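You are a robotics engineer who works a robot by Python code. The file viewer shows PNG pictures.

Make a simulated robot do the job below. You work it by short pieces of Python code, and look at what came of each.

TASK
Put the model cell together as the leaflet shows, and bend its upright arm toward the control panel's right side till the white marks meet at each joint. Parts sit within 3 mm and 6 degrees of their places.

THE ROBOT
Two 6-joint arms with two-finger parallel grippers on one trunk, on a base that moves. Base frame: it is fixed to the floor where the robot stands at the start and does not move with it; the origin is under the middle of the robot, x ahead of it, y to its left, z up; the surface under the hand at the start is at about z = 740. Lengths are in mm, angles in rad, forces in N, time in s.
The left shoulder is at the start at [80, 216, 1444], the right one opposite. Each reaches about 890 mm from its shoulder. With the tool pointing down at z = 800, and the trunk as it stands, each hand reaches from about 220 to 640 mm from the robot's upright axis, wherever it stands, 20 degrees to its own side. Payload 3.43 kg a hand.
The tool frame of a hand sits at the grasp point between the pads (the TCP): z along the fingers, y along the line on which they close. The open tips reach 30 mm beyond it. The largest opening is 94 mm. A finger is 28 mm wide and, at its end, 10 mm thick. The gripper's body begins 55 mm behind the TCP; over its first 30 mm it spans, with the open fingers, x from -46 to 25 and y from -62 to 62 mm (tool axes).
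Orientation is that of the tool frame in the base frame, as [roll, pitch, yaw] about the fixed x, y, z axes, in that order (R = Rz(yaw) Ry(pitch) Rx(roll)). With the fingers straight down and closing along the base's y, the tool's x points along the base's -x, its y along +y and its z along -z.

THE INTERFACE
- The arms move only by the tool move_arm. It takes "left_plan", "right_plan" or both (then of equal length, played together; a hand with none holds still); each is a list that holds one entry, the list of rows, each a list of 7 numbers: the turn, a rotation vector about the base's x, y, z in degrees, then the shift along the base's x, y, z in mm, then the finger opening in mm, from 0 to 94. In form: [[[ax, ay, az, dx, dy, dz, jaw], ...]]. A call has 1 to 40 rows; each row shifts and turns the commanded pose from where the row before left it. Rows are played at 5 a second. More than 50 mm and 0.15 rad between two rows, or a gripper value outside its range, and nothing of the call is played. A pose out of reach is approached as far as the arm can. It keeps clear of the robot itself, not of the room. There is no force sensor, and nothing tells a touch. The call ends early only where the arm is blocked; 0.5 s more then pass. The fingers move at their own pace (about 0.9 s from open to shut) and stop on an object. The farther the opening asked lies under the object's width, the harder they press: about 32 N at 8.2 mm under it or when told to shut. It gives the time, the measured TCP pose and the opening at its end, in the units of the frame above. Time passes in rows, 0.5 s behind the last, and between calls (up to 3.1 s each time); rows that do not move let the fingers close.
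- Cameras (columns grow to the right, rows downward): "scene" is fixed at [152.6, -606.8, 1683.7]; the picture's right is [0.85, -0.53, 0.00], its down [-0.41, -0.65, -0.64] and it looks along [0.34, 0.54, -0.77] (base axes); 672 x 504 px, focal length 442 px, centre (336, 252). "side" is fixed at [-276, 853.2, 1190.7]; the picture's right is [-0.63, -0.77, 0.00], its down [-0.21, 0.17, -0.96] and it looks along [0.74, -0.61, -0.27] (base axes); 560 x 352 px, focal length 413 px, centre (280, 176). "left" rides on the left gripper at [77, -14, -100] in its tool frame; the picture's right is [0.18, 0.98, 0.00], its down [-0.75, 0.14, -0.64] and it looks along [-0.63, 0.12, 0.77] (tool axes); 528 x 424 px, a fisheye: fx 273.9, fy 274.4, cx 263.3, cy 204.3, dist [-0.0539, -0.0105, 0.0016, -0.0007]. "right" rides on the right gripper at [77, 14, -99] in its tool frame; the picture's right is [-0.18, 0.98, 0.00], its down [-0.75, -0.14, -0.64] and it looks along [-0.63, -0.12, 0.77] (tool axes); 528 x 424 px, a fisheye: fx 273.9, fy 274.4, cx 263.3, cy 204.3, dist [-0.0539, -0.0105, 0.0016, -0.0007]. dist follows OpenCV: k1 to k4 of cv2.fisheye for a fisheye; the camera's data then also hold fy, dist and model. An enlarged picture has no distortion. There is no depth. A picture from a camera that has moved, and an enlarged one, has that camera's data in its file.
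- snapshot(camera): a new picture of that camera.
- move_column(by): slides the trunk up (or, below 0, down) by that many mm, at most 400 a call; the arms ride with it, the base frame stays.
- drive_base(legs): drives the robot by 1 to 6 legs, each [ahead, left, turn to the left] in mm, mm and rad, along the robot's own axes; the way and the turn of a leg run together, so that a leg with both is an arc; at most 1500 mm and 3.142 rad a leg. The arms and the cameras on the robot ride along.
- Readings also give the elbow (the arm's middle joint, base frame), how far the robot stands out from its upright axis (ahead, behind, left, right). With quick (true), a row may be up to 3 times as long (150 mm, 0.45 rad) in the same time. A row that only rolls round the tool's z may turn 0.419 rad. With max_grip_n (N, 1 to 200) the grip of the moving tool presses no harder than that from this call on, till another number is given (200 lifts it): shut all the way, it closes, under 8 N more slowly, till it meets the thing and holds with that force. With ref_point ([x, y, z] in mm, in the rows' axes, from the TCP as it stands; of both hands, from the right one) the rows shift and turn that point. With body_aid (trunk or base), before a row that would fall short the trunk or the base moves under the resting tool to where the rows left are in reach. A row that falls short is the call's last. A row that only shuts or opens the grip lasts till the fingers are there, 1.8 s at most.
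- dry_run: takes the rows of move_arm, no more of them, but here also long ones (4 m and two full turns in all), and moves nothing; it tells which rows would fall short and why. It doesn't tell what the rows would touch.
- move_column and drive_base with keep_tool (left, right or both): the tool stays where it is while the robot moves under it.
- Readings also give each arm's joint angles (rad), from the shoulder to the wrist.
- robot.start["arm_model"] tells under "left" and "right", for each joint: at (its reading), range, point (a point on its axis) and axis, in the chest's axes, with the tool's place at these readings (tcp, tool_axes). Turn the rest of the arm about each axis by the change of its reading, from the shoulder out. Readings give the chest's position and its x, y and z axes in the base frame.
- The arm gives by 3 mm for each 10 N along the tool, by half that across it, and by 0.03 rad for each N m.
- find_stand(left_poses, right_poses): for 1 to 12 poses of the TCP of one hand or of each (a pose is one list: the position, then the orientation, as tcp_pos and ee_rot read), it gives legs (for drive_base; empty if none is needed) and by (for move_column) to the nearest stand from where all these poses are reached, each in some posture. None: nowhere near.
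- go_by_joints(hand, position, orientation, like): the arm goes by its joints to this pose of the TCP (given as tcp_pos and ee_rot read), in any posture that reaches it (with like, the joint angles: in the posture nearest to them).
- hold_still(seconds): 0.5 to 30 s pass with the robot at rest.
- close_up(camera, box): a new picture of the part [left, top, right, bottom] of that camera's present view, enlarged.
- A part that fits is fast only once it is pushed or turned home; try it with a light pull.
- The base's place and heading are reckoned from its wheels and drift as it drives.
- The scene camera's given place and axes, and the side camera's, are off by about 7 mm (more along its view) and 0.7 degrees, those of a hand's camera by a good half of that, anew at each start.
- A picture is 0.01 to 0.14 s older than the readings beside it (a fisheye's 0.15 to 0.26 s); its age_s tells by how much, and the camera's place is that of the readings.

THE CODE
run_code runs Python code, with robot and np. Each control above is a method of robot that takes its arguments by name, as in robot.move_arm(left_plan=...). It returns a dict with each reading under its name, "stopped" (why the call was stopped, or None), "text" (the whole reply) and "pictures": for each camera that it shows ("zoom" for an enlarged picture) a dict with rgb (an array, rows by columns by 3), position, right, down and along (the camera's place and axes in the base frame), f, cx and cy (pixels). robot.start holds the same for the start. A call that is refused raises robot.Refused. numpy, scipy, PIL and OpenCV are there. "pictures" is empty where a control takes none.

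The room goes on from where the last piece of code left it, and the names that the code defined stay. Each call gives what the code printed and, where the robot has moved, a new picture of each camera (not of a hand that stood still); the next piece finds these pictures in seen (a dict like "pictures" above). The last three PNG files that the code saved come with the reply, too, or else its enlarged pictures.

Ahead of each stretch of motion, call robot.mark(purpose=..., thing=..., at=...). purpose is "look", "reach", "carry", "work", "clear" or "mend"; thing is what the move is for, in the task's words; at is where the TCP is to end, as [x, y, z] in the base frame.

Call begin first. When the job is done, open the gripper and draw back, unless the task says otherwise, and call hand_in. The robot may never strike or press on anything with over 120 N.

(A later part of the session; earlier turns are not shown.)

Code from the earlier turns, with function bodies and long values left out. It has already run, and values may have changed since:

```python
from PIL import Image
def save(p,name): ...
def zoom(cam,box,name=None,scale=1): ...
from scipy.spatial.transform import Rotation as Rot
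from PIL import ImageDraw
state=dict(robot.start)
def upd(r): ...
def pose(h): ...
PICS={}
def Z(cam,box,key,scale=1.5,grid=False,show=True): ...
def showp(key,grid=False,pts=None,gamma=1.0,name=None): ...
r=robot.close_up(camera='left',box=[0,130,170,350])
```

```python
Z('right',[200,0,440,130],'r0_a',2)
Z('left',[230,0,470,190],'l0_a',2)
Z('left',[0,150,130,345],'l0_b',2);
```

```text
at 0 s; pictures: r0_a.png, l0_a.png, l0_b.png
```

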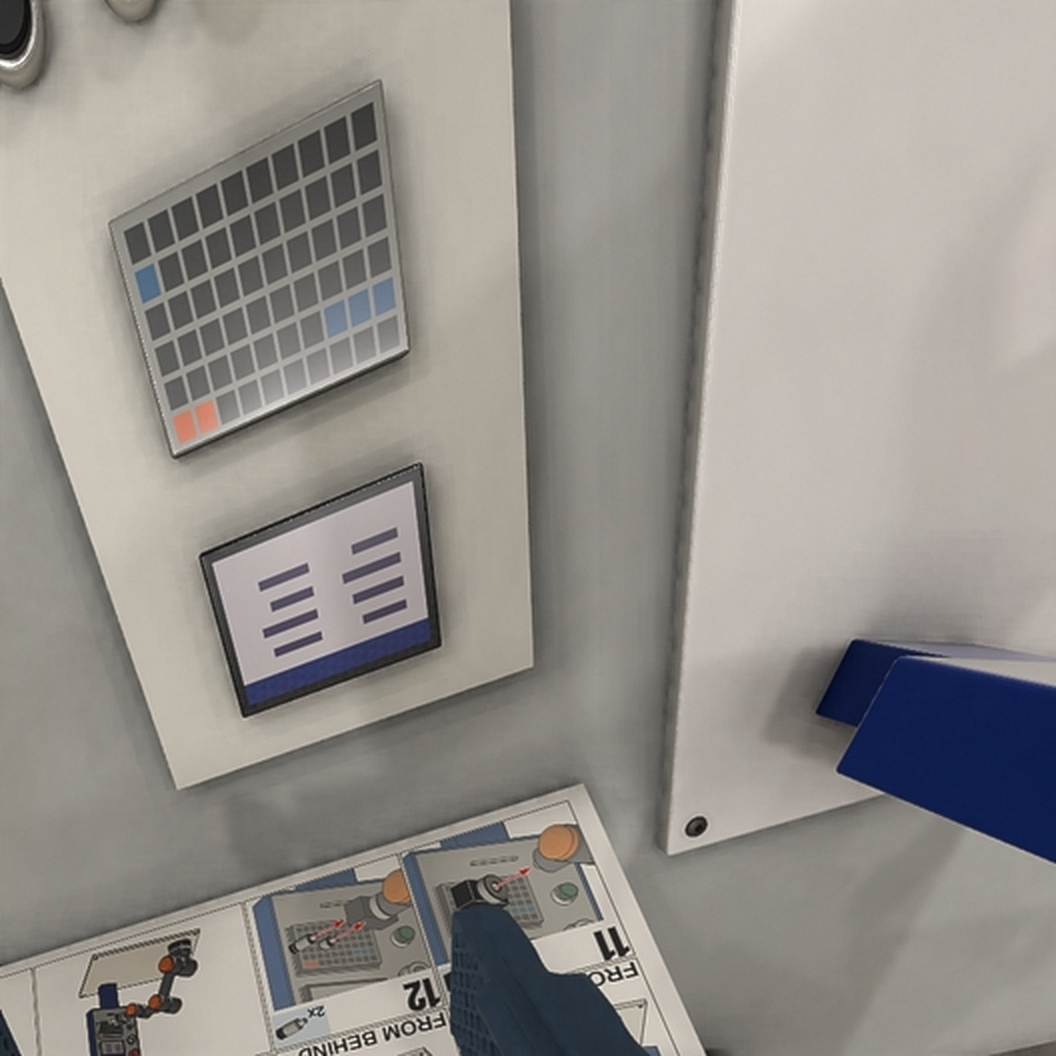

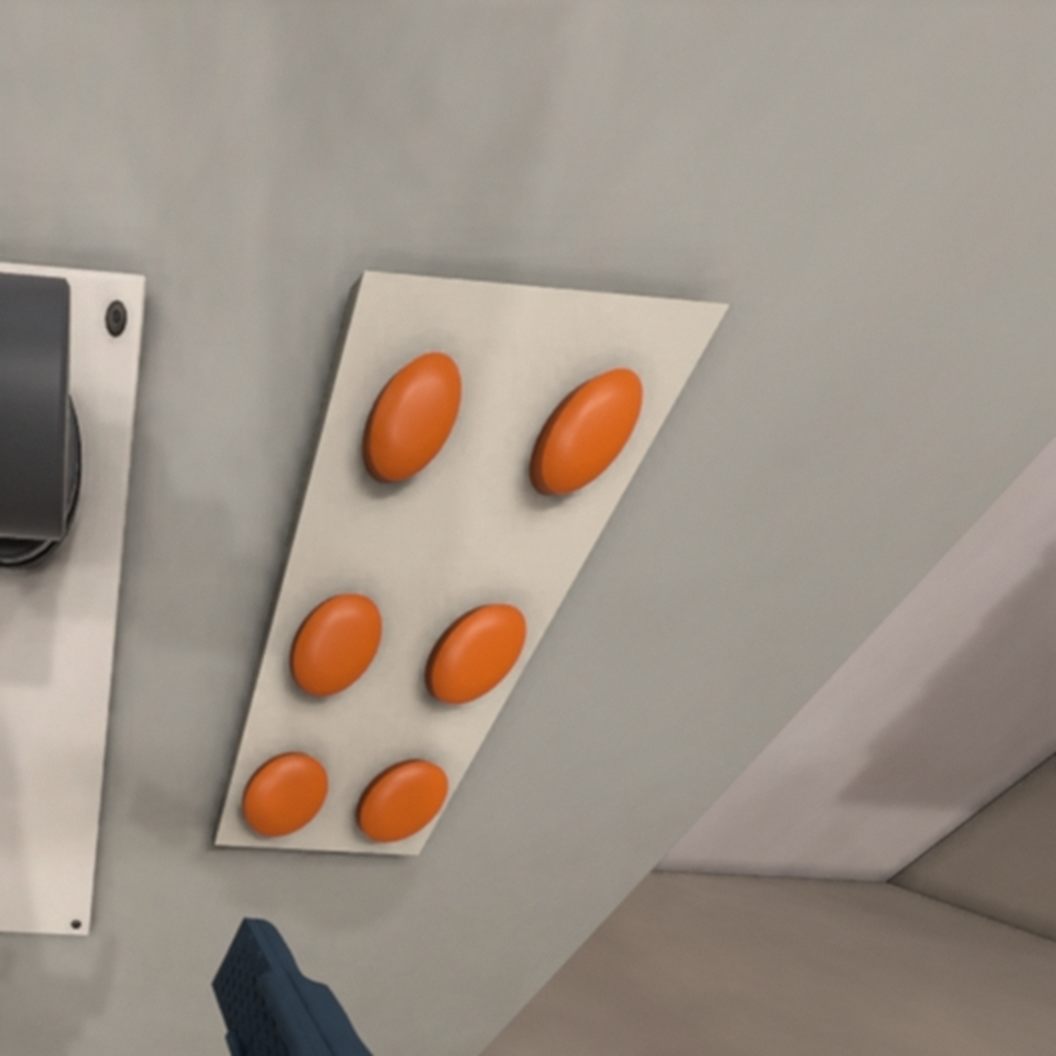

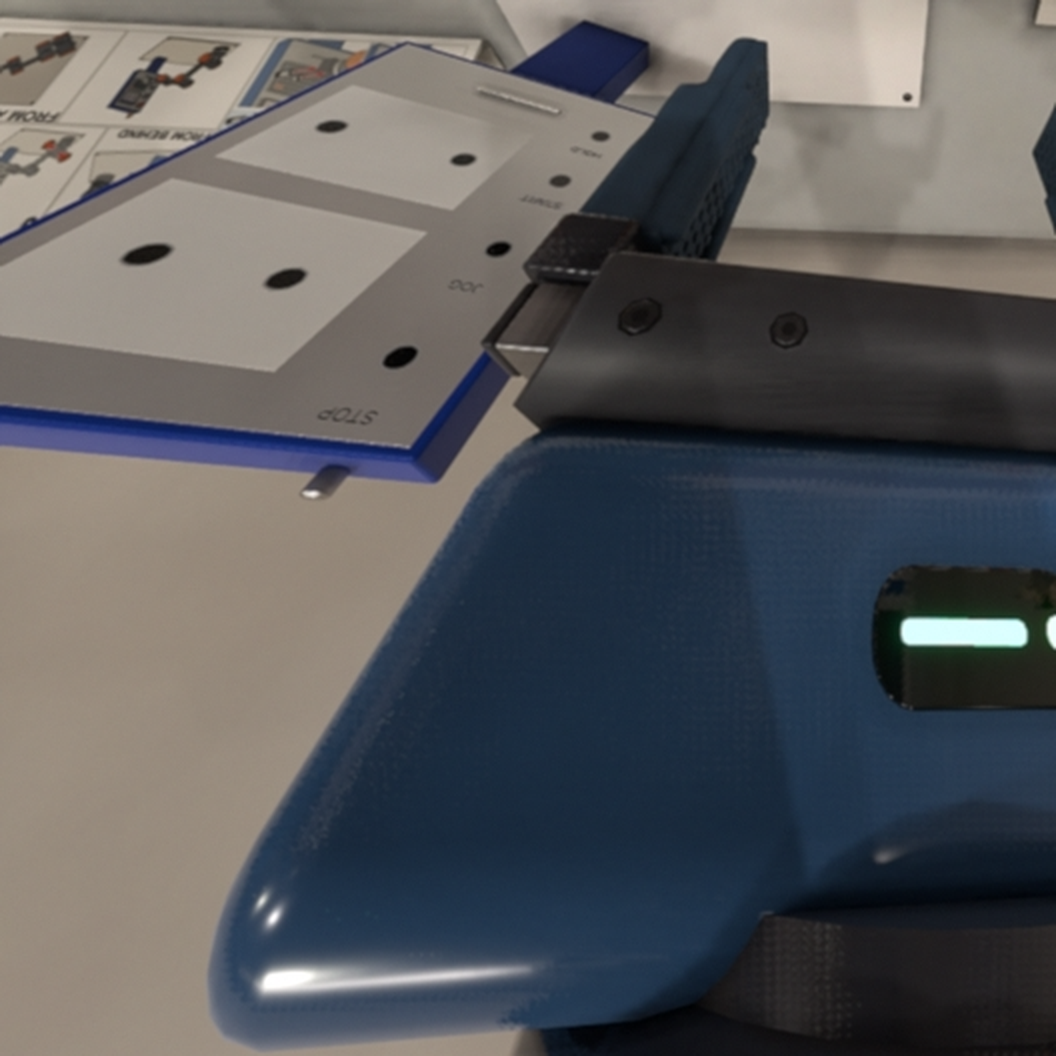

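```python
Z('scene',[175,105,305,205],'c_arm',1.5)
Z('side',[220,105,350,195],'s_panel',2)
Z('scene',[270,205,400,300],'c_plate',1.5);
```

```text
at 0 s; pictures: c_arm.png, s_panel.png, c_plate.png
```

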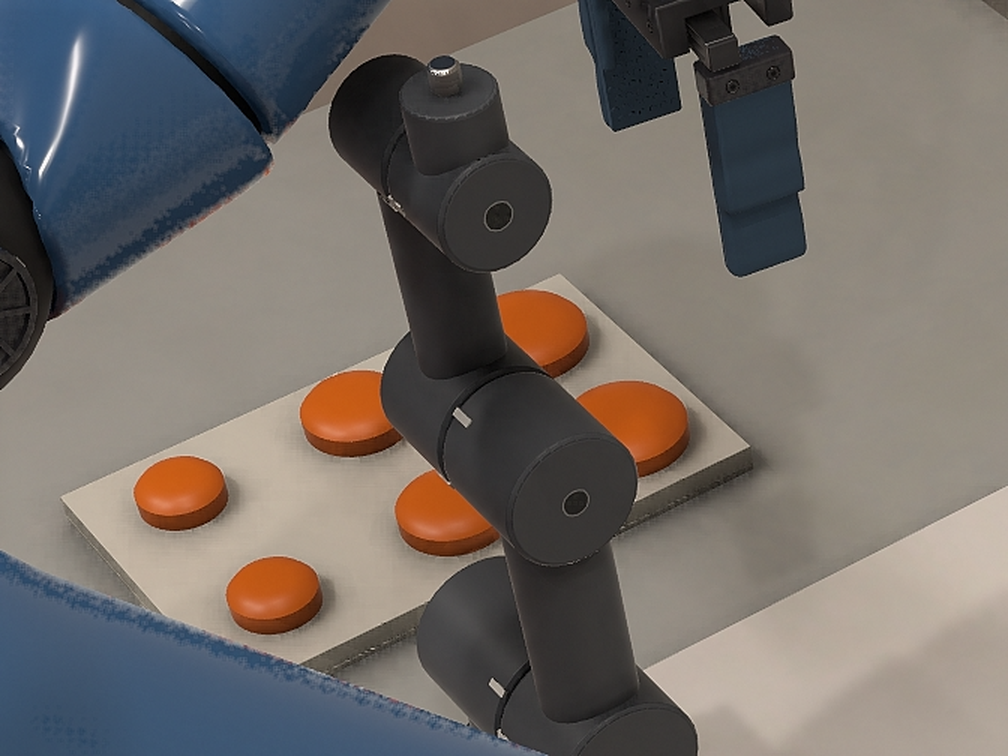

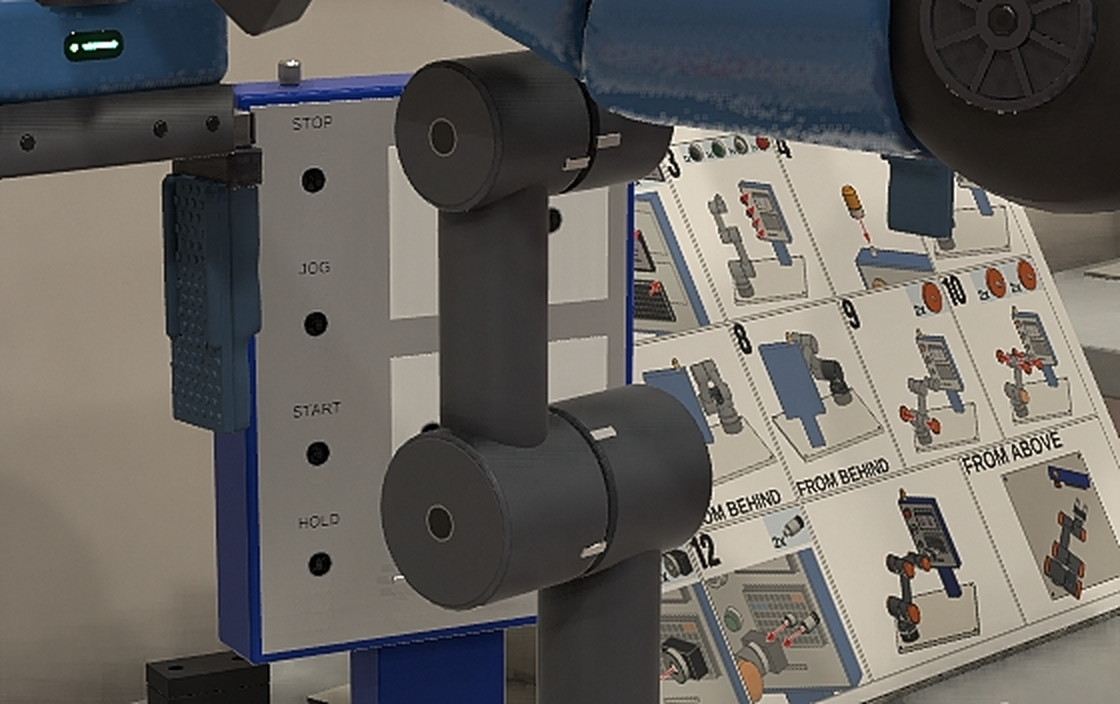

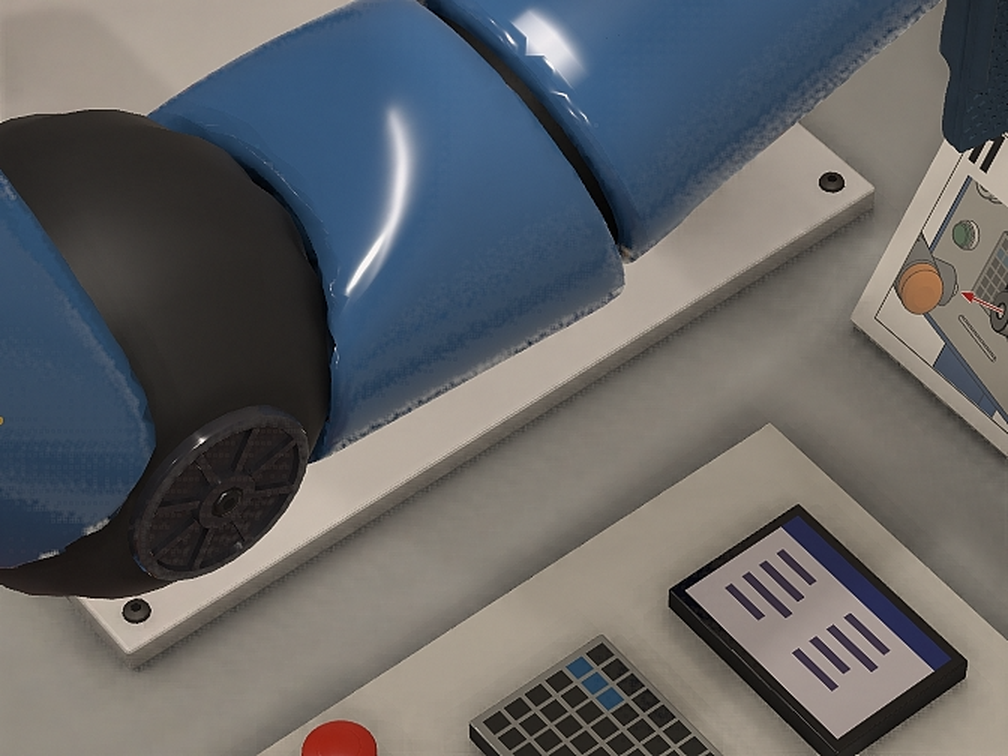

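```python
from scipy.optimize import least_squares
OBS=[]  # (key, name, u, v, sigma_px)
def blob(key,U,V,rad=14,dark=True):
    p=PICS[key]; s=p['scale']; g=p['rgb'].astype(float).mean(2)
    u,v=U/s,V/s; r=int(rad/s)+2
    x0,y0=max(int(u)-r,0),max(int(v)-r,0)
    sub=g[y0:int(v)+r+1,x0:int(u)+r+1]
    border=np.concatenate([sub[0],sub[-1],sub[:,0],sub[:,-1]]); bg=np.median(border)
    fg=np.percentile(sub[int(v)-y0-1:int(v)-y0+2,int(u)-x0-1:int(u)-x0+2],50)
    m=(sub<(bg+fg)/2).astype(np.uint8)
    from scipy import ndimage as ni
    m=ni.binary_fill_holes(m); lab,n=ni.label(m); l=lab[int(v)-y0,int(u)-x0]
    if l==0: return U,V
    mm=ni.binary_dilation(lab==l,iterations=2); core=ni.binary_erosion(lab==l,iterations=1)
    w=np.clip((bg-sub)/(bg-fg),0,1)*mm; w[core]=1
    w=np.clip((w-0.2)/0.6,0,1)
    yy,xx=np.mgrid[:sub.shape[0],:sub.shape[1]]
    return ((w*xx).sum()/w.sum()+x0+.5)*s,((w*yy).sum()/w.sum()+y0+.5)*s
def ob(key,name,U,V,sig=1.5,b=0):
    global OBS
    if b:
        U2,V2=blob(key,U,V,b)
        if np.hypot(U2-U,V2-V)>3.5: print('blob far',key,name,U,V,round(U2,1),round(V2,1))
        else: U,V=U2,V2
    s=PICS[key]['scale']
    OBS[:]=[o for o in OBS if not(o[0]==key and o[1]==name)]
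    OBS.append((key,name,U/s,V/s,sig/s))
CAL={c:np.zeros(6) for c in('scene','side','left','right')}
DP={}  # per pose corrections
def campose(p,cal=None,dp=None):
    c=p['cam']; x=(cal or CAL)[c]
    A=np.stack([p['right'],p['down'],p['along']],1); 
    u_,s_,vt=np.linalg.svd(A); A=u_@vt
    pos=np.array(p['position'],float)+A@x[:3]; A=A@Rot.from_rotvec(x[3:]).as_matrix()
    if 'pid' in p and dp is not None and p['pid'] in dp:
        d=dp[p['pid']]; t=p['tool'][0]; Rd=Rot.from_rotvec(d[3:]).as_matrix()
        pos=t+d[:3]+Rd@(pos-t); A=Rd@A
    return pos,A
def proj(key,X,cal=None,disp=True):
    p=PICS[key]; pos,A=campose(p,cal,DP)
    q=(np.atleast_2d(X)-pos)@A
    uv=np.stack([p['f']*q[:,0]/q[:,2]+p['cx'],p['f']*q[:,1]/q[:,2]+p['cy']],1)
    return uv*(p['scale'] if disp else 1)
def ray(key,U,V):
    p=PICS[key]; pos,A=campose(p,None,DP); s=p['scale']
    d=A@np.array([(U/s-p['cx'])/p['f'],(V/s-p['cy'])/p['f'],1]); return pos,d/np.linalg.norm(d)
def tri(lst):
    M=np.zeros((3,3)); b=np.zeros(3); rs=[ray(*l) for l in lst]
    for o,d in rs:
        P=np.eye(3)-np.outer(d,d); M+=P; b+=P@o
    X=np.linalg.solve(M+1e-9*np.eye(3),b)
    return X,np.array([np.linalg.norm(np.cross(X-o,d)) for o,d in rs])
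def onplane(key,U,V,p0,n=(0,0,1)):
    o,d=ray(key,U,V); n=np.array(n,float)
    if np.isscalar(p0): p0=np.array([0,0,p0])
    return o+d*((p0-o)@n)/(d@n)
for k,n,U,V in [('c_panel','scr_FL',181,629),('s_plate','scr_FL',98,301),('l0_a','scr_FL',76,924),('l0_b','scr_FL',907,97),('s_plate','scr_NL',532,507),('l0_a','scr_NL',116,318),
 ('s_plate','scr_NR',961,283),('s_parts','scr_NR',390,523),('c_parts','scr_NR',55,234),('c_plate','scr_NR',136,610),('c_plate','scr_FR',831,182),('r0_a','scr_FR',696,826)]: ob(k,n,U,V,2)
for n,a,b,c in [('STOP',(430,307),(314,180),(400,357)),('JOG',(432,457),(316,324),(498,249)),('START',(433,584),(317,453),(560,181)),('HOLD',(434,690),(319,564),(600,136)),('SL',(491,480),None,(285,279)),('SR',(540,568),None,(147,254)),('KL',(482,671),None,(463,159))]:
    for k,q in zip(('c_panel','s_panel','l0_b'),(a,b,c)):
        if q: ob(k,n,*q,sig=1,b=30 if k=='l0_b' else 22)
for k,q in zip(('c_panel','s_panel','l0_b'),((488,171),(289,62),(311,493))): ob(k,'pin',*q,sig=2)
for n,a,b,c in [('T1_NL',(122,400),(558,480),None),('T1_NR',(408,726),(774,364),None),('T1_FL',(642,60),(20,322),(533,666)),('T1_FR',(943,336),(256,231),(178,789)),
 ('K_NL',(364,340),(430,374),(380,81)),('K_NR',(517,498),(545,317),(109,223)),('K_FL',(487,257),(303,342),(408,351)),('K_FR',(641,411),(419,285),(174,456)),
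 ('S_NL',(549,216),(243,321),(422,463)),('S_NR',(704,367),(360,268),(200,555)),('S_FL',(669,136),(122,288),(440,645)),('S_FR',(826,282),(245,239),(244,716))]:
    for k,q in zip(('c_parts','s_parts','r0_a'),(a,b,c)):
        if q: ob(k,n,*q,sig=1.5 if n[0]=='T' else 2.5)
for n,a,b,c in [('CT_NR',(1015,385),(364,271),None),('CT_NL',(542,637),(728,304),(61,497)),('CT_FL',(97,290),(418,855),(559,274)),('CT_FR',(540,120),(216,844),(750,446))]:
    for k,q in zip(('s_caps','l0_a','c_arm'),(a,b,c)):
        if q: ob(k,n,*q)
for k in PICS:
    if 'tool' in PICS[k]: PICS[k]['pid']=PICS[k]['cam']+'0'
LM={}
EXTRA=[]  # functions of (landmarks,cal) -> residual list
def BA(verbose=True):
    global DP
    names=sorted({o[1] for o in OBS if len({(q[0] if 'pid' not in PICS[q[0]] else PICS[q[0]]['pid']) if PICS[q[0]]['cam'] in('left','right') else PICS[q[0]]['cam'] for q in OBS if q[1]==o[1]})>1})
    obs=[o for o in OBS if o[1] in names]
    for n in names:
        if n not in LM: LM[n]=tri([(o[0],o[2]*PICS[o[0]]['scale'],o[3]*PICS[o[0]]['scale']) for o in obs if o[1]==n])[0]
    cams=list(CAL); pids=sorted({PICS[o[0]]['pid'] for o in obs if 'pid' in PICS[o[0]]})
    x0=np.concatenate([CAL[c] for c in cams]+[DP.get(p,np.zeros(6)) for p in pids]+[LM[n] for n in names])
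    keys=sorted({o[0] for o in obs}); ni={n:i for i,n in enumerate(names)}
    grp={k:(np.array([ni[o[1]] for o in obs if o[0]==k]),np.array([[o[2],o[3]] for o in obs if o[0]==k]),np.array([o[4] for o in obs if o[0]==k])) for k in keys}
    def unpack(x):
        cal={c:x[6*i:6*i+6] for i,c in enumerate(cams)}; o=6*len(cams)
        dp={p:x[o+6*i:o+6*i+6] for i,p in enumerate(pids)}; o+=6*len(pids)
        return cal,dp,x[o:].reshape(-1,3)
    def f(x):
        cal,dp,L=unpack(x); res=[]
        for k in keys:
            p=PICS[k]; pos,A=campose(p,cal,dp); idx,uv,sg=grp[k]
            q=(L[idx]-pos)@A
            res.append(((np.stack([p['f']*q[:,0]/q[:,2]+p['cx'],p['f']*q[:,1]/q[:,2]+p['cy']],1)-uv)/sg[:,None]).ravel())
        for c in cams:
            h=c in('left','right')
            res.append(cal[c]/(np.array([2.5,2.5,3.5,.005,.005,.005]) if h else np.array([5,5,9,.009,.009,.009])))
        for p in pids: res.append(dp[p]/np.array([.4,.4,.4,.0012,.0012,.0012]))
        Ld={n:L[i] for n,i in ni.items()}
        for e in EXTRA: res.append(np.atleast_1d(e(Ld,cal)))
        return np.concatenate(res)
    sc=np.concatenate([[1,1,1,.003,.003,.003]]*(len(cams)+len(pids))+[[1,1,1]]*len(names))
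    s=least_squares(f,x0,x_scale=sc,loss='soft_l1',f_scale=2)
    cal,dp,L=unpack(s.x)
    for c in cams: CAL[c]=cal[c].copy()
    DP={p:dp[p].copy() for p in pids}
    for n in names: LM[n]=L[ni[n]].copy()
    cov=np.linalg.pinv(s.jac.T@s.jac); sd=np.sqrt(np.diag(cov)); cs,_,Ls=unpack(sd)
    r=f(s.x); i=0
    for k in keys:
        for j in grp[k][0]:
            if np.hypot(r[i],r[i+1])>3: print('  big',k,names[j],r[i:i+2])
            i+=2
    print('rms',np.sqrt(np.mean(r[:i]**2)))
    for c in cams: print(c,CAL[c][:3],np.degrees(CAL[c][3:]),'sd',cs[c][:3],np.degrees(cs[c][3:]))
    if verbose:
        for n in names: print(n,LM[n],Ls[ni[n]])
def level(names,sig=.2):
    return lambda L,cal: np.array([L[n][2]-np.mean([L[m][2] for m in names]) for n in names])/sig
EXTRA[:]=[level(['scr_FL','scr_FR','scr_NL','scr_NR']),level(['T1_NL','T1_NR','T1_FL','T1_FR','CT_NL','CT_NR','CT_FL','CT_FR'],.4),
  lambda L,cal: np.concatenate([(L[n]-L['STOP'])[:2] for n in('JOG','START','HOLD')])/.2, level(['SL','SR'])]
BA()
```

```text
rms 0.27204847055711573
scene [ 3.78 -2.02 -0.79] [ 0.01 -0.99 -0.17] sd [3.52 2.76 5.12] [0.09 0.14 0.14]
side [-0.85 -1.78 -1.3 ] [0.33 0.08 0.06] sd [3.42 2.96 5.34] [0.1  0.16 0.09]
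left [-0.09 -3.13  5.55] [-0.01 -0.38  0.07] sd [2.08 2.05 3.08] [0.15 0.18 0.14]
right [ 0.13  1.3  -6.02] [0.   0.06 0.08] sd [2.08 2.08 3.2 ] [0.26 0.23 0.21]
CT_FL [541.83 649.98 754.94] [3.13 3.25 3.36]
CT_FR [562.36 491.95 755.04] [2.96 2.67 3.36]
CT_NL [294.67 617.56 755.09] [2.93 3.06 3.34]
CT_NR [314.69 459.55 755.02] [2.74 2.46 3.35]
HOLD [638.01 197.73 880.71] [2.82 2.04 2.97]
JOG [638.   197.72 968.75] [2.81 2.04 2.77]
KL [628.08 153.8  923.85] [2.8  2.05 2.87]
K_FL [509.8  -57.9  763.39] [2.68 2.19 3.43]
K_FR [ 520.59 -139.82  764.95] [2.74 2.39 3.45]
K_NL [454.97 -65.36 764.09] [2.65 2.17 3.39]
K_NR [ 465.86 -147.4   765.18] [2.68 2.38 3.4 ]
SL [626.3  146.05 998.91] [2.77 2.06 2.72]
SR [617.49 107.01 998.94] [2.75 2.09 2.73]
START [638.   197.75 921.82] [2.82 2.04 2.87]
STOP [ 638.    197.72 1019.8 ] [2.81 2.04 2.68]
S_FL [594.97 -47.05 764.46] [2.85 2.23 3.46]
S_FR [ 605.3  -129.46  765.08] [2.93 2.42 3.5 ]
S_NL [538.1  -54.48 764.64] [2.73 2.2  3.43]
S_NR [ 548.93 -136.56  765.37] [2.78 2.39 3.47]
T1_FL [611.07  -6.35 755.02] [2.84 2.12 3.36]
T1_FR [ 631.31 -164.6   755.04] [2.97 2.5  3.38]
T1_NL [374.02 -37.41 754.95] [2.56 2.1  3.34]
T1_NR [ 394.37 -195.04  754.96] [2.66 2.5  3.36]
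pin [ 654.8   194.67 1059.1 ] [2.88 2.13 2.66]
scr_FL [652.99 400.17 755.22] [3.11 2.51 3.35]
scr_FR [694.02  76.85 755.22] [3.13 2.29 3.35]
scr_NL [344.33 360.55 755.21] [2.68 2.21 3.35]
scr_NR [386.03  37.57 755.22] [2.53 1.98 3.34]
at 0 s; pictures: none, as the robot has not moved
```

```python
def Zp(cam,X,half,key,scale=1.5,show=True,aspect=None):
    # zoom about the 3D point X, half = half width in native px
    if cam in('left','right'):
        t,R=pose(cam); sg=1 if cam=='right' else -1
        p=CAMT[cam]; pos=t+R@p[0]; A=R@p[1]
        q=(np.array(X)-pos)@A; r=np.hypot(q[0],q[1]); th=np.arctan2(r,q[2])
        thd=th*(1-0.0539*th**2-0.0105*th**4+0.0016*th**6-0.0007*th**8)
        u=263.3+273.9*thd*q[0]/r; v=204.3+274.4*thd*q[1]/r; W,H=528,424; hv=half
    else:
        p=robot.start['pictures'][cam]; p=dict(p); p['cam']=cam; pos,A=campose(p); q=(np.array(X)-pos)@A
        u=p['f']*q[0]/q[2]+p['cx']; v=p['f']*q[1]/q[2]+p['cy']; H,W=p['rgb'].shape[:2]; hv=half*H/W
    box=[max(u-half,0),max(v-hv,0),min(u+half,W),min(v+hv,H)]
    p=Z(cam,box,key,scale,show=show)
    if cam in('left','right'): p['pid']=cam+str(state['time_s']) if state['time_s']>0 else cam+'0'
    p['poses']={h:pose(h) for h in('left','right')}; p['gaps']={h:state[h+'_finger_gap'] for h in('left','right')}
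    return p
CAMT={}
for h in('left','right'):
    p=robot.start['pictures'][h]; t,R=pose(h); A=np.stack([p['right'],p['down'],p['along']],1)
    CAMT[h]=(R.T@(p['position']-t),R.T@A); print(h,CAMT[h][0],np.round(CAMT[h][1].T,4).tolist())
for h in('left','right'):
    p=Z(h,[90,110,450,350],h[0]+'0_g',2); p['pid']=h+'0'
Zp('scene',pose('right')[0]+[0,0,30],56,'c_rg');
```

```text
left [ 77.73 -16.32 -99.45] [[0.182, 0.9833, 0.0019], [-0.7541, 0.1409, -0.6413], [-0.631, 0.1153, 0.7672]]
right [ 77.59  13.79 -99.19] [[-0.1845, 0.9828, -0.0003], [-0.7547, -0.1418, -0.6407], [-0.6298, -0.118, 0.7678]]
at 0 s; pictures: l0_g.png, r0_g.png, c_rg.png
```

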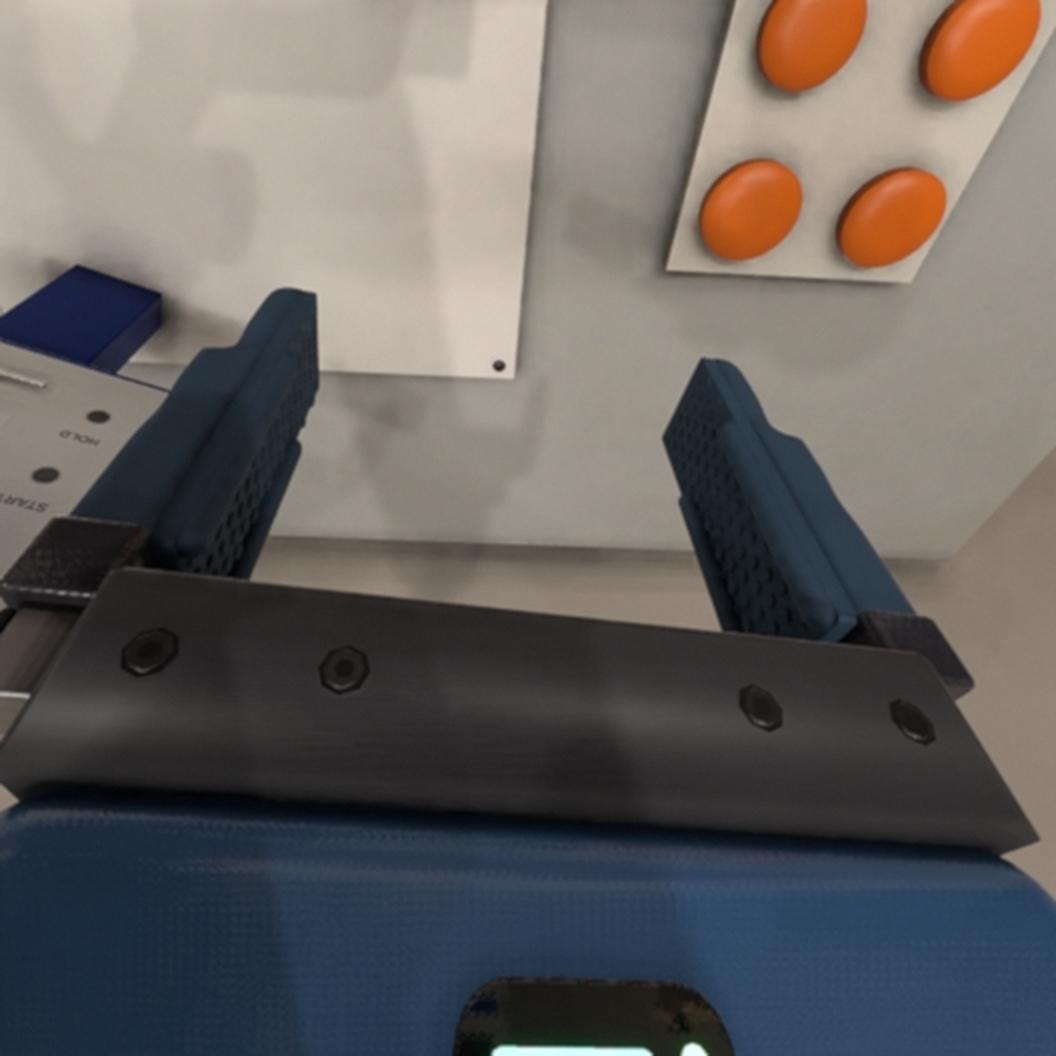

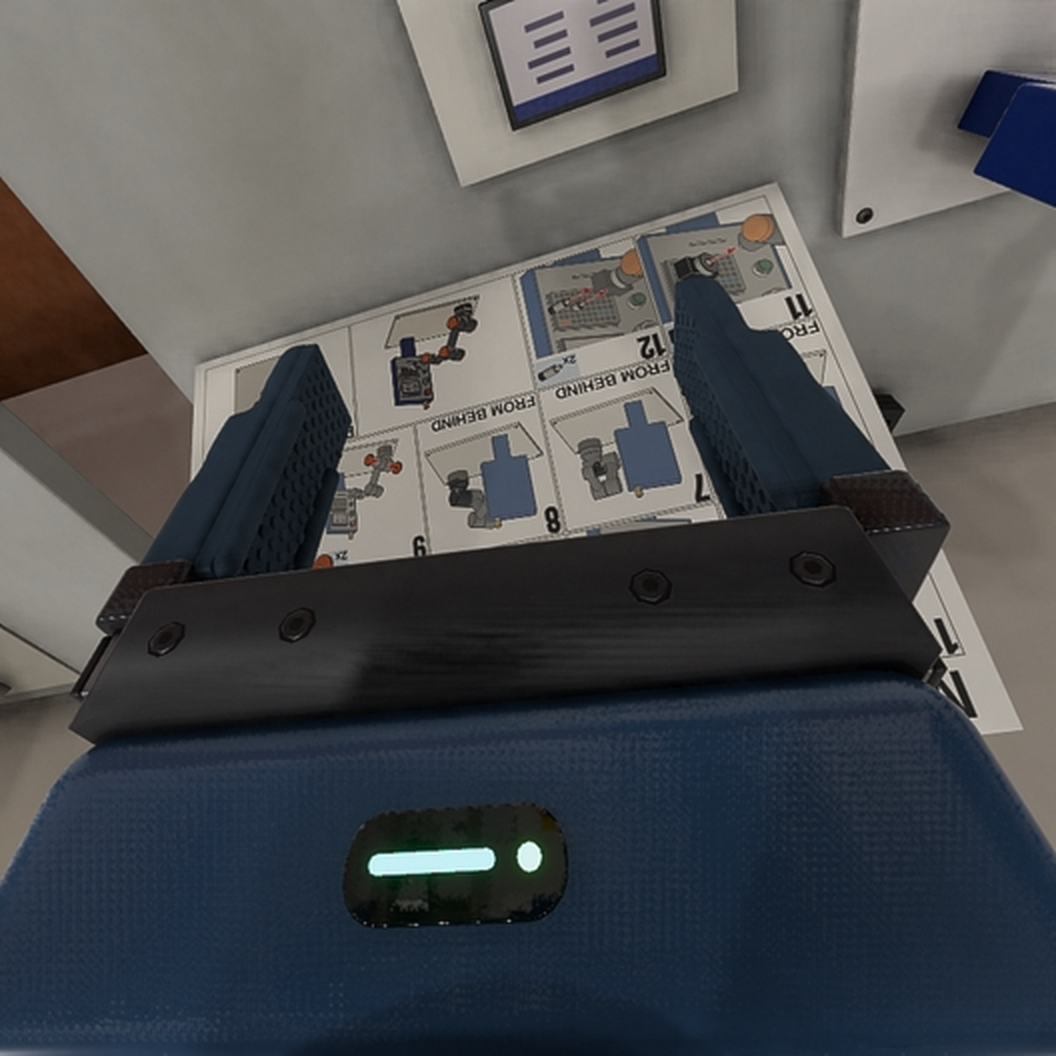

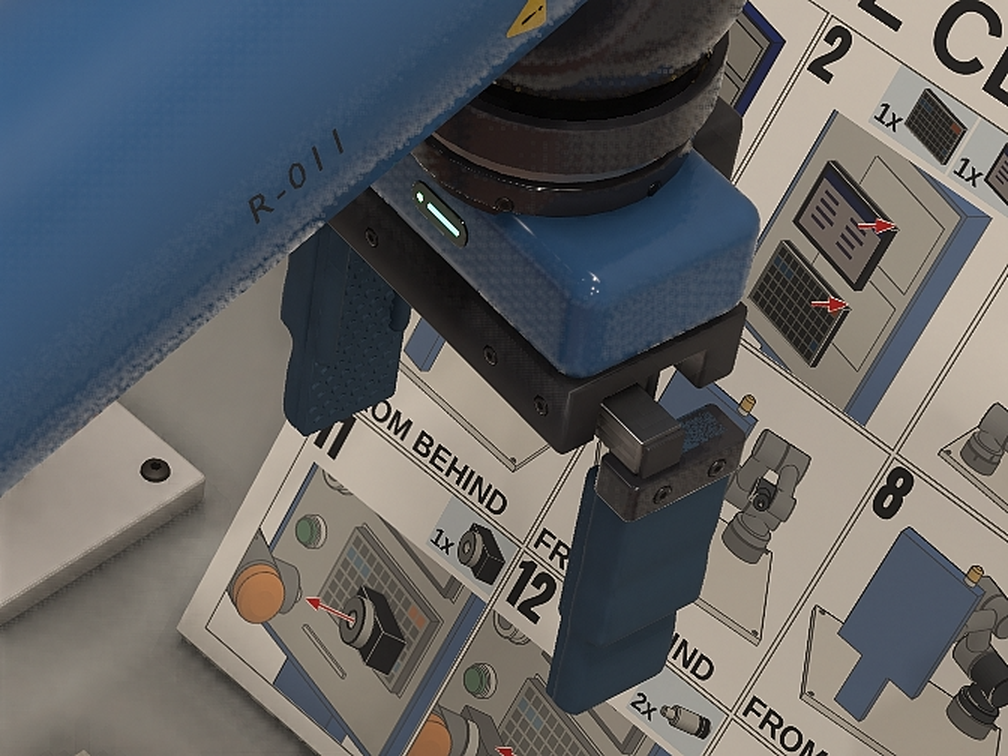

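```python
Zp('side',pose('left')[0]+[0,0,30],56,'s_lg',2);
Zp('scene',pose('left')[0]+[0,0,30],56,'c_lg');
```

```text
at 0 s; pictures: s_lg.png, c_lg.png
```

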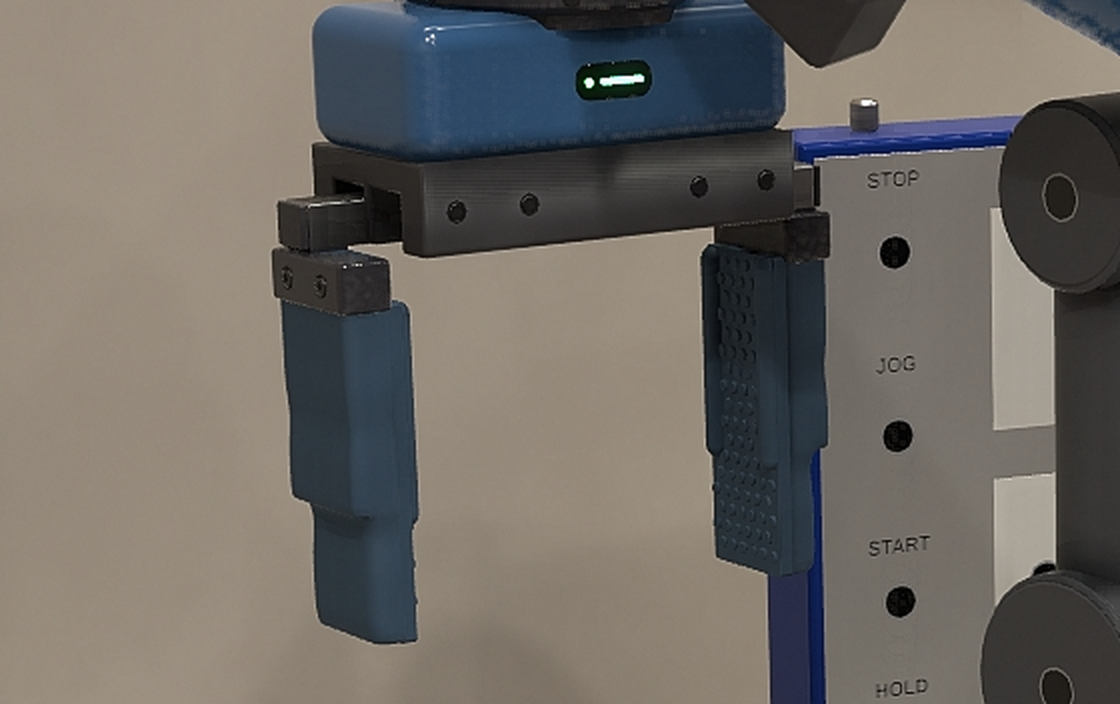

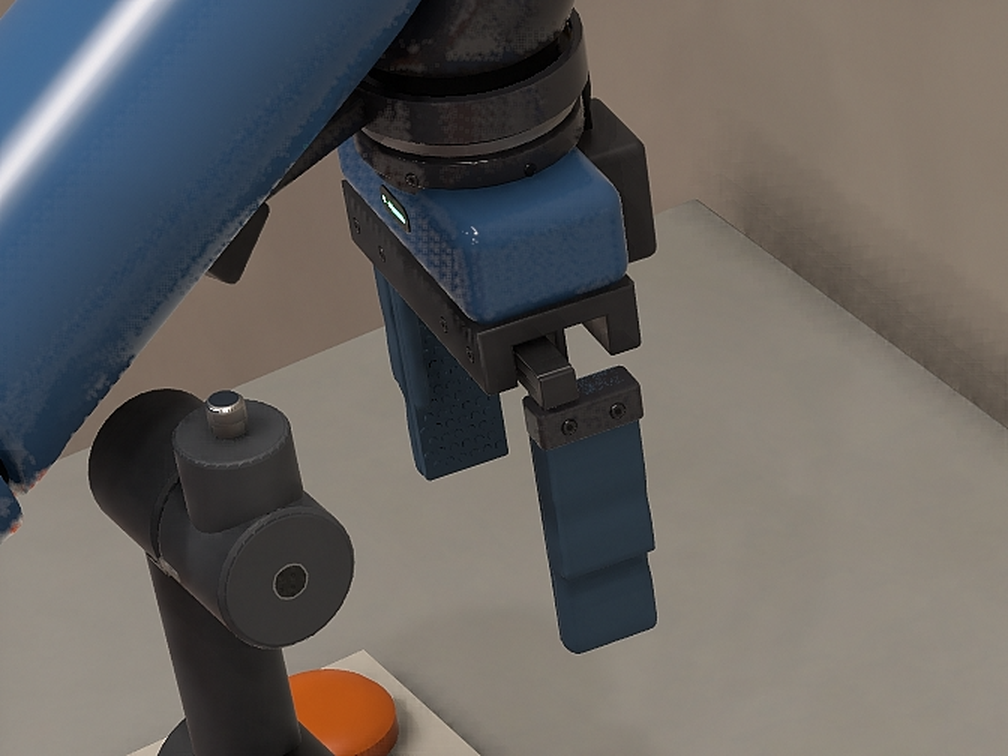

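```python
# --- second version of the adjustment: hand cameras = tool pose x mount; tool-frame landmarks
MOUNT={'left':(np.array([77.4,-14,-99.5]),CAMT['left'][1]),'right':(np.array([77.4,14,-99.5]),CAMT['right'][1])}
for h in MOUNT:
    u_,s_,vt=np.linalg.svd(MOUNT[h][1]); MOUNT[h]=(MOUNT[h][0],u_@vt)
TP={'left0':pose('left'),'right0':pose('right')}   # tool pose per pid
GAP={'left0':94.,'right0':94.}
def toolpose(pid,dp=None):
    t,R=TP[pid]; dp=DP if dp is None else dp
    if pid in dp:
        d=dp[pid]; return t+d[:3],Rot.from_rotvec(d[3:]).as_matrix()@R
    return t,R
def campose(p,cal=None,dp=None):
    c=p['cam']; x=(cal or CAL)[c]
    if c in MOUNT:
        t,R=toolpose(p['pid'],dp); pos=t+R@MOUNT[c][0]; A=R@MOUNT[c][1]
    else:
        if 'A' not in p:
            u_,s_,vt=np.linalg.svd(np.stack([p['right'],p['down'],p['along']],1)); p['A']=u_@vt
        A=p['A']; pos=np.array(p['position'],float)
    return pos+A@x[:3],A@Rot.from_rotvec(x[3:]).as_matrix()
G0=np.array([20,26,44,-63, 14,0,30, 24,8,-93.]); GS=np.array([10,10,10,10, .7,.3,.5, 10,10,10]); G=G0.copy()
def gpt(n,G,gap):
    if n[0]=='a': return np.array([G[0],(1 if n[1]=='+' else -1)*G[1],G[3]])
    if n[0]=='b': return np.array([G[0],(1 if n[1]=='+' else -1)*G[2],G[3]])
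    if n[0]=='t': return np.array([(1 if n[2]=='n' else -1)*G[4],(1 if n[1]=='+' else -1)*(gap/2+G[5]),G[6]])
    if n=='led': return G[7:10]
GOBS=[]
def gob(key,pid,name,U,V,sig=1.5):
    s=PICS[key]['scale']; GOBS[:]=[o for o in GOBS if o[:3]!=(key,pid,name)]; GOBS.append((key,pid,name,U/s,V/s,sig/s))
for n,q in zip(('b-','a-','a+','b+'),((149,652),(344,669),(761,708),(913,721))): gob('l0_g','left0',n,*q,sig=2)
for n,q in zip(('b-','a-','a+','b+'),((166,638),(296,624),(650,586),(813,569))): gob('r0_g','right0',n,*q,sig=2)
for n,q in zip(('b+','a+','a-','b-','led'),((456,211),(529,204),(699,187),(766,180),(589,83))): gob('s_lg','left0',n,*q)
for n,q in zip(('a+','a-','b-','led'),((371,237),(490,355),(541,405),(419,197))): gob('c_rg','right0',n,*q)
for n,q in zip(('b+','a+','a-','b-','led'),((356,227),(381,252),(444,325),(470,353),(385,201))): gob('c_lg','left0',n,*q)
gob('r0_g','right0','led',529,856,3)
for n,q in zip(('t-n','t-f','t+n','t+f'),((316,293),(319,372),(701,358),(663,438))): gob('l0_g','left0',n,*q,sig=3)
for n,q in zip(('t-n','t-f','t+n','t+f'),((317,345),(350,418),(677,281),(675,372))): gob('r0_g','right0',n,*q,sig=3)
DPS=np.array([.7,.7,.7,.0012,.0012,.0012])
def BA(verbose=True,only=None):
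    global DP,G
    vid=lambda k: PICS[k]['pid'] if PICS[k]['cam'] in MOUNT else PICS[k]['cam']
    views={}
    for o in OBS: views.setdefault(o[1],set()).add(vid(o[0]))
    names=sorted(n for n in views if len(views[n])>1)
    obs=[o for o in OBS if o[1] in names]
    for n in names:
        if n not in LM: LM[n]=tri([(o[0],o[2]*PICS[o[0]]['scale'],o[3]*PICS[o[0]]['scale']) for o in obs if o[1]==n])[0]
    cams=list(CAL); pids=sorted({PICS[o[0]]['pid'] for o in obs+GOBS if PICS[o[0]]['cam'] in MOUNT}|{o[1] for o in GOBS})
    x0=np.concatenate([CAL[c] for c in cams]+[DP.get(p,np.zeros(6)) for p in pids]+[G]+[LM[n] for n in names])
    keys=sorted({o[0] for o in obs}); ni={n:i for i,n in enumerate(names)}
    grp={k:(np.array([ni[o[1]] for o in obs if o[0]==k]),np.array([[o[2],o[3]] for o in obs if o[0]==k]),np.array([o[4] for o in obs if o[0]==k])) for k in keys}
    ggrp={}
    for o in GOBS: ggrp.setdefault((o[0],o[1]),[]).append(o)
    def unpack(x):
        cal={c:x[6*i:6*i+6] for i,c in enumerate(cams)}; o=6*len(cams)
        dp={p:x[o+6*i:o+6*i+6] for i,p in enumerate(pids)}; o+=6*len(pids)
        return cal,dp,x[o:o+len(G0)],x[o+len(G0):].reshape(-1,3)
    def rp(k,X,uv,sg,cal,dp):
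        p=PICS[k]; pos,A=campose(p,cal,dp); q=(X-pos)@A
        return ((np.stack([p['f']*q[:,0]/q[:,2]+p['cx'],p['f']*q[:,1]/q[:,2]+p['cy']],1)-uv)/sg[:,None]).ravel()
    labels=[(k,names[j]) for k in keys for j in grp[k][0]]+[(o[0],o[2]) for l in ggrp.values() for o in l]
    def f(x):
        cal,dp,g,L=unpack(x); res=[]
        for k in keys:
            idx,uv,sg=grp[k]; res.append(rp(k,L[idx],uv,sg,cal,dp))
        for (k,pid),l in ggrp.items():
            t,R=toolpose(pid,dp); X=np.array([t+R@gpt(o[2],g,GAP[pid]) for o in l])
            res.append(rp(k,X,np.array([o[3:5] for o in l]),np.array([o[5] for o in l]),cal,dp))
        for c in cams:
            res.append(cal[c]/(np.array([2.5,2.5,4,.005,.005,.005]) if c in MOUNT else np.array([5,5,9,.009,.009,.009])))
        for p in pids: res.append(dp[p]/DPS)
        res.append((g-G0)/GS)
        Ld={n:L[i] for n,i in ni.items()}
        for e in EXTRA: res.append(np.atleast_1d(e(Ld,cal)))
        return np.concatenate(res)
    sc=np.concatenate([[1,1,1,.003,.003,.003]]*(len(cams)+len(pids))+[np.ones(len(G0))]+[[1,1,1]]*len(names))
    s=least_squares(f,x0,x_scale=sc,loss='soft_l1',f_scale=2,max_nfev=25)
    cal,dp,g,L=unpack(s.x)
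    for c in cams: CAL[c]=cal[c].copy()
    DP.update({p:dp[p].copy() for p in pids}); G=g.copy()
    for n in names: LM[n]=L[ni[n]].copy()
    cov=np.linalg.pinv(s.jac.T@s.jac); sd=np.sqrt(np.diag(cov)); cs,_,_,Ls=unpack(sd)
    r=s.fun
    for i,l in enumerate(labels):
        if np.hypot(r[2*i],r[2*i+1])>2.5: print('  big',l,r[2*i:2*i+2])
    print('rms',np.sqrt(np.mean(r[:2*len(labels)]**2)),'G',G)
    for c in cams: print(c,CAL[c][:3],np.degrees(CAL[c][3:]),'sd',cs[c][:3],np.degrees(cs[c][3:]))
    for p in pids[-30:] if verbose else []: print(p,DP[p][:3],np.degrees(DP[p][3:]))
    for n in names:
        if (verbose and only is None) or (only and n in only): print(n,LM[n],Ls[ni[n]])
BA()
```

```text
big ('l0_g', 't-f') [0.38 4.22]
rms 0.4352746523529846 G [ 23.07  21.63  39.37 -63.11  13.12   0.34  29.79  24.42   6.49 -87.98]
scene [6.3  0.66 0.32] [-0.   -1.07 -0.21] sd [1.99 1.52 2.5 ] [0.08 0.1  0.08]
side [-0.42  2.79 -1.67] [0.35 0.05 0.03] sd [2.03 1.66 2.62] [0.07 0.1  0.07]
left [-2.37 -5.93  8.27] [ 0.02 -0.27  0.04] sd [0.24 0.53 1.22] [0.11 0.1  0.09]
right [-0.32 -0.65 -2.02] [ 0.03  0.03 -0.02] sd [0.29 0.55 1.23] [0.13 0.14 0.12]
left0 [ 0.01 -0.09 -0.14] [-0.02 -0.   -0.03]
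right0 [-0.08  0.13  0.2 ] [ 0.01 -0.    0.  ]
CT_FL [541.56 650.88 750.23] [1.35 1.32 1.55]
CT_FR [562.4  492.57 750.31] [1.22 1.05 1.55]
CT_NL [293.91 618.26 750.45] [1.24 1.28 1.53]
CT_NR [314.27 459.94 750.33] [1.13 1.01 1.55]
HOLD [638.78 197.8  876.15] [0.94 0.64 1.37]
JOG [638.79 197.79 964.37] [0.94 0.64 1.3 ]
KL [628.92 153.8  919.37] [0.96 0.69 1.35]
K_FL [510.55 -58.58 758.7 ] [1.07 0.95 1.73]
K_FR [ 521.44 -140.68  760.29] [1.12 1.01 1.76]
K_NL [455.6  -66.11 759.41] [1.05 0.93 1.69]
K_NR [ 466.59 -148.33  760.55] [1.08 0.98 1.71]
SL [627.19 146.02 994.58] [0.94 0.67 1.28]
SR [618.42 106.9  994.6 ] [0.93 0.68 1.28]
START [638.78 197.82 917.34] [0.94 0.64 1.33]
STOP [ 638.78  197.79 1015.53] [0.93 0.63 1.27]
S_FL [595.87 -47.62 759.77] [1.18 0.99 1.76]
S_FR [ 606.32 -130.21  760.42] [1.23 1.05 1.8 ]
S_NL [538.9  -55.13 759.95] [1.1  0.96 1.73]
S_NR [ 549.84 -137.39  760.71] [1.15 1.02 1.78]
T1_FL [611.94  -6.84 750.32] [1.08 0.83 1.54]
T1_FR [ 632.41 -165.4   750.35] [1.16 0.97 1.55]
T1_NL [374.48 -38.18 750.24] [1.09 0.88 1.54]
T1_NR [ 395.08 -196.18  750.27] [1.17 1.   1.55]
pin [ 655.69  194.74 1054.89] [1.06 0.78 1.31]
scr_FL [653.36 400.69 750.47] [1.32 1.07 1.56]
scr_FR [694.9   76.57 750.47] [1.32 1.12 1.56]
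scr_NL [344.15 360.68 750.46] [1.13 1.02 1.56]
scr_NR [386.42  37.   750.47] [1.05 0.82 1.55]
at 0 s; pictures: none, as the robot has not moved
```

```python
Z('scene',[200,155,312,239],'c_arm2',1.5)
Z('side',[235,205,328,272],'s_base',2)
Z('scene',[455,290,525,342],'c_top',1.5);
```

```text
at 0 s; pictures: c_arm2.png, s_base.png, c_top.png
```

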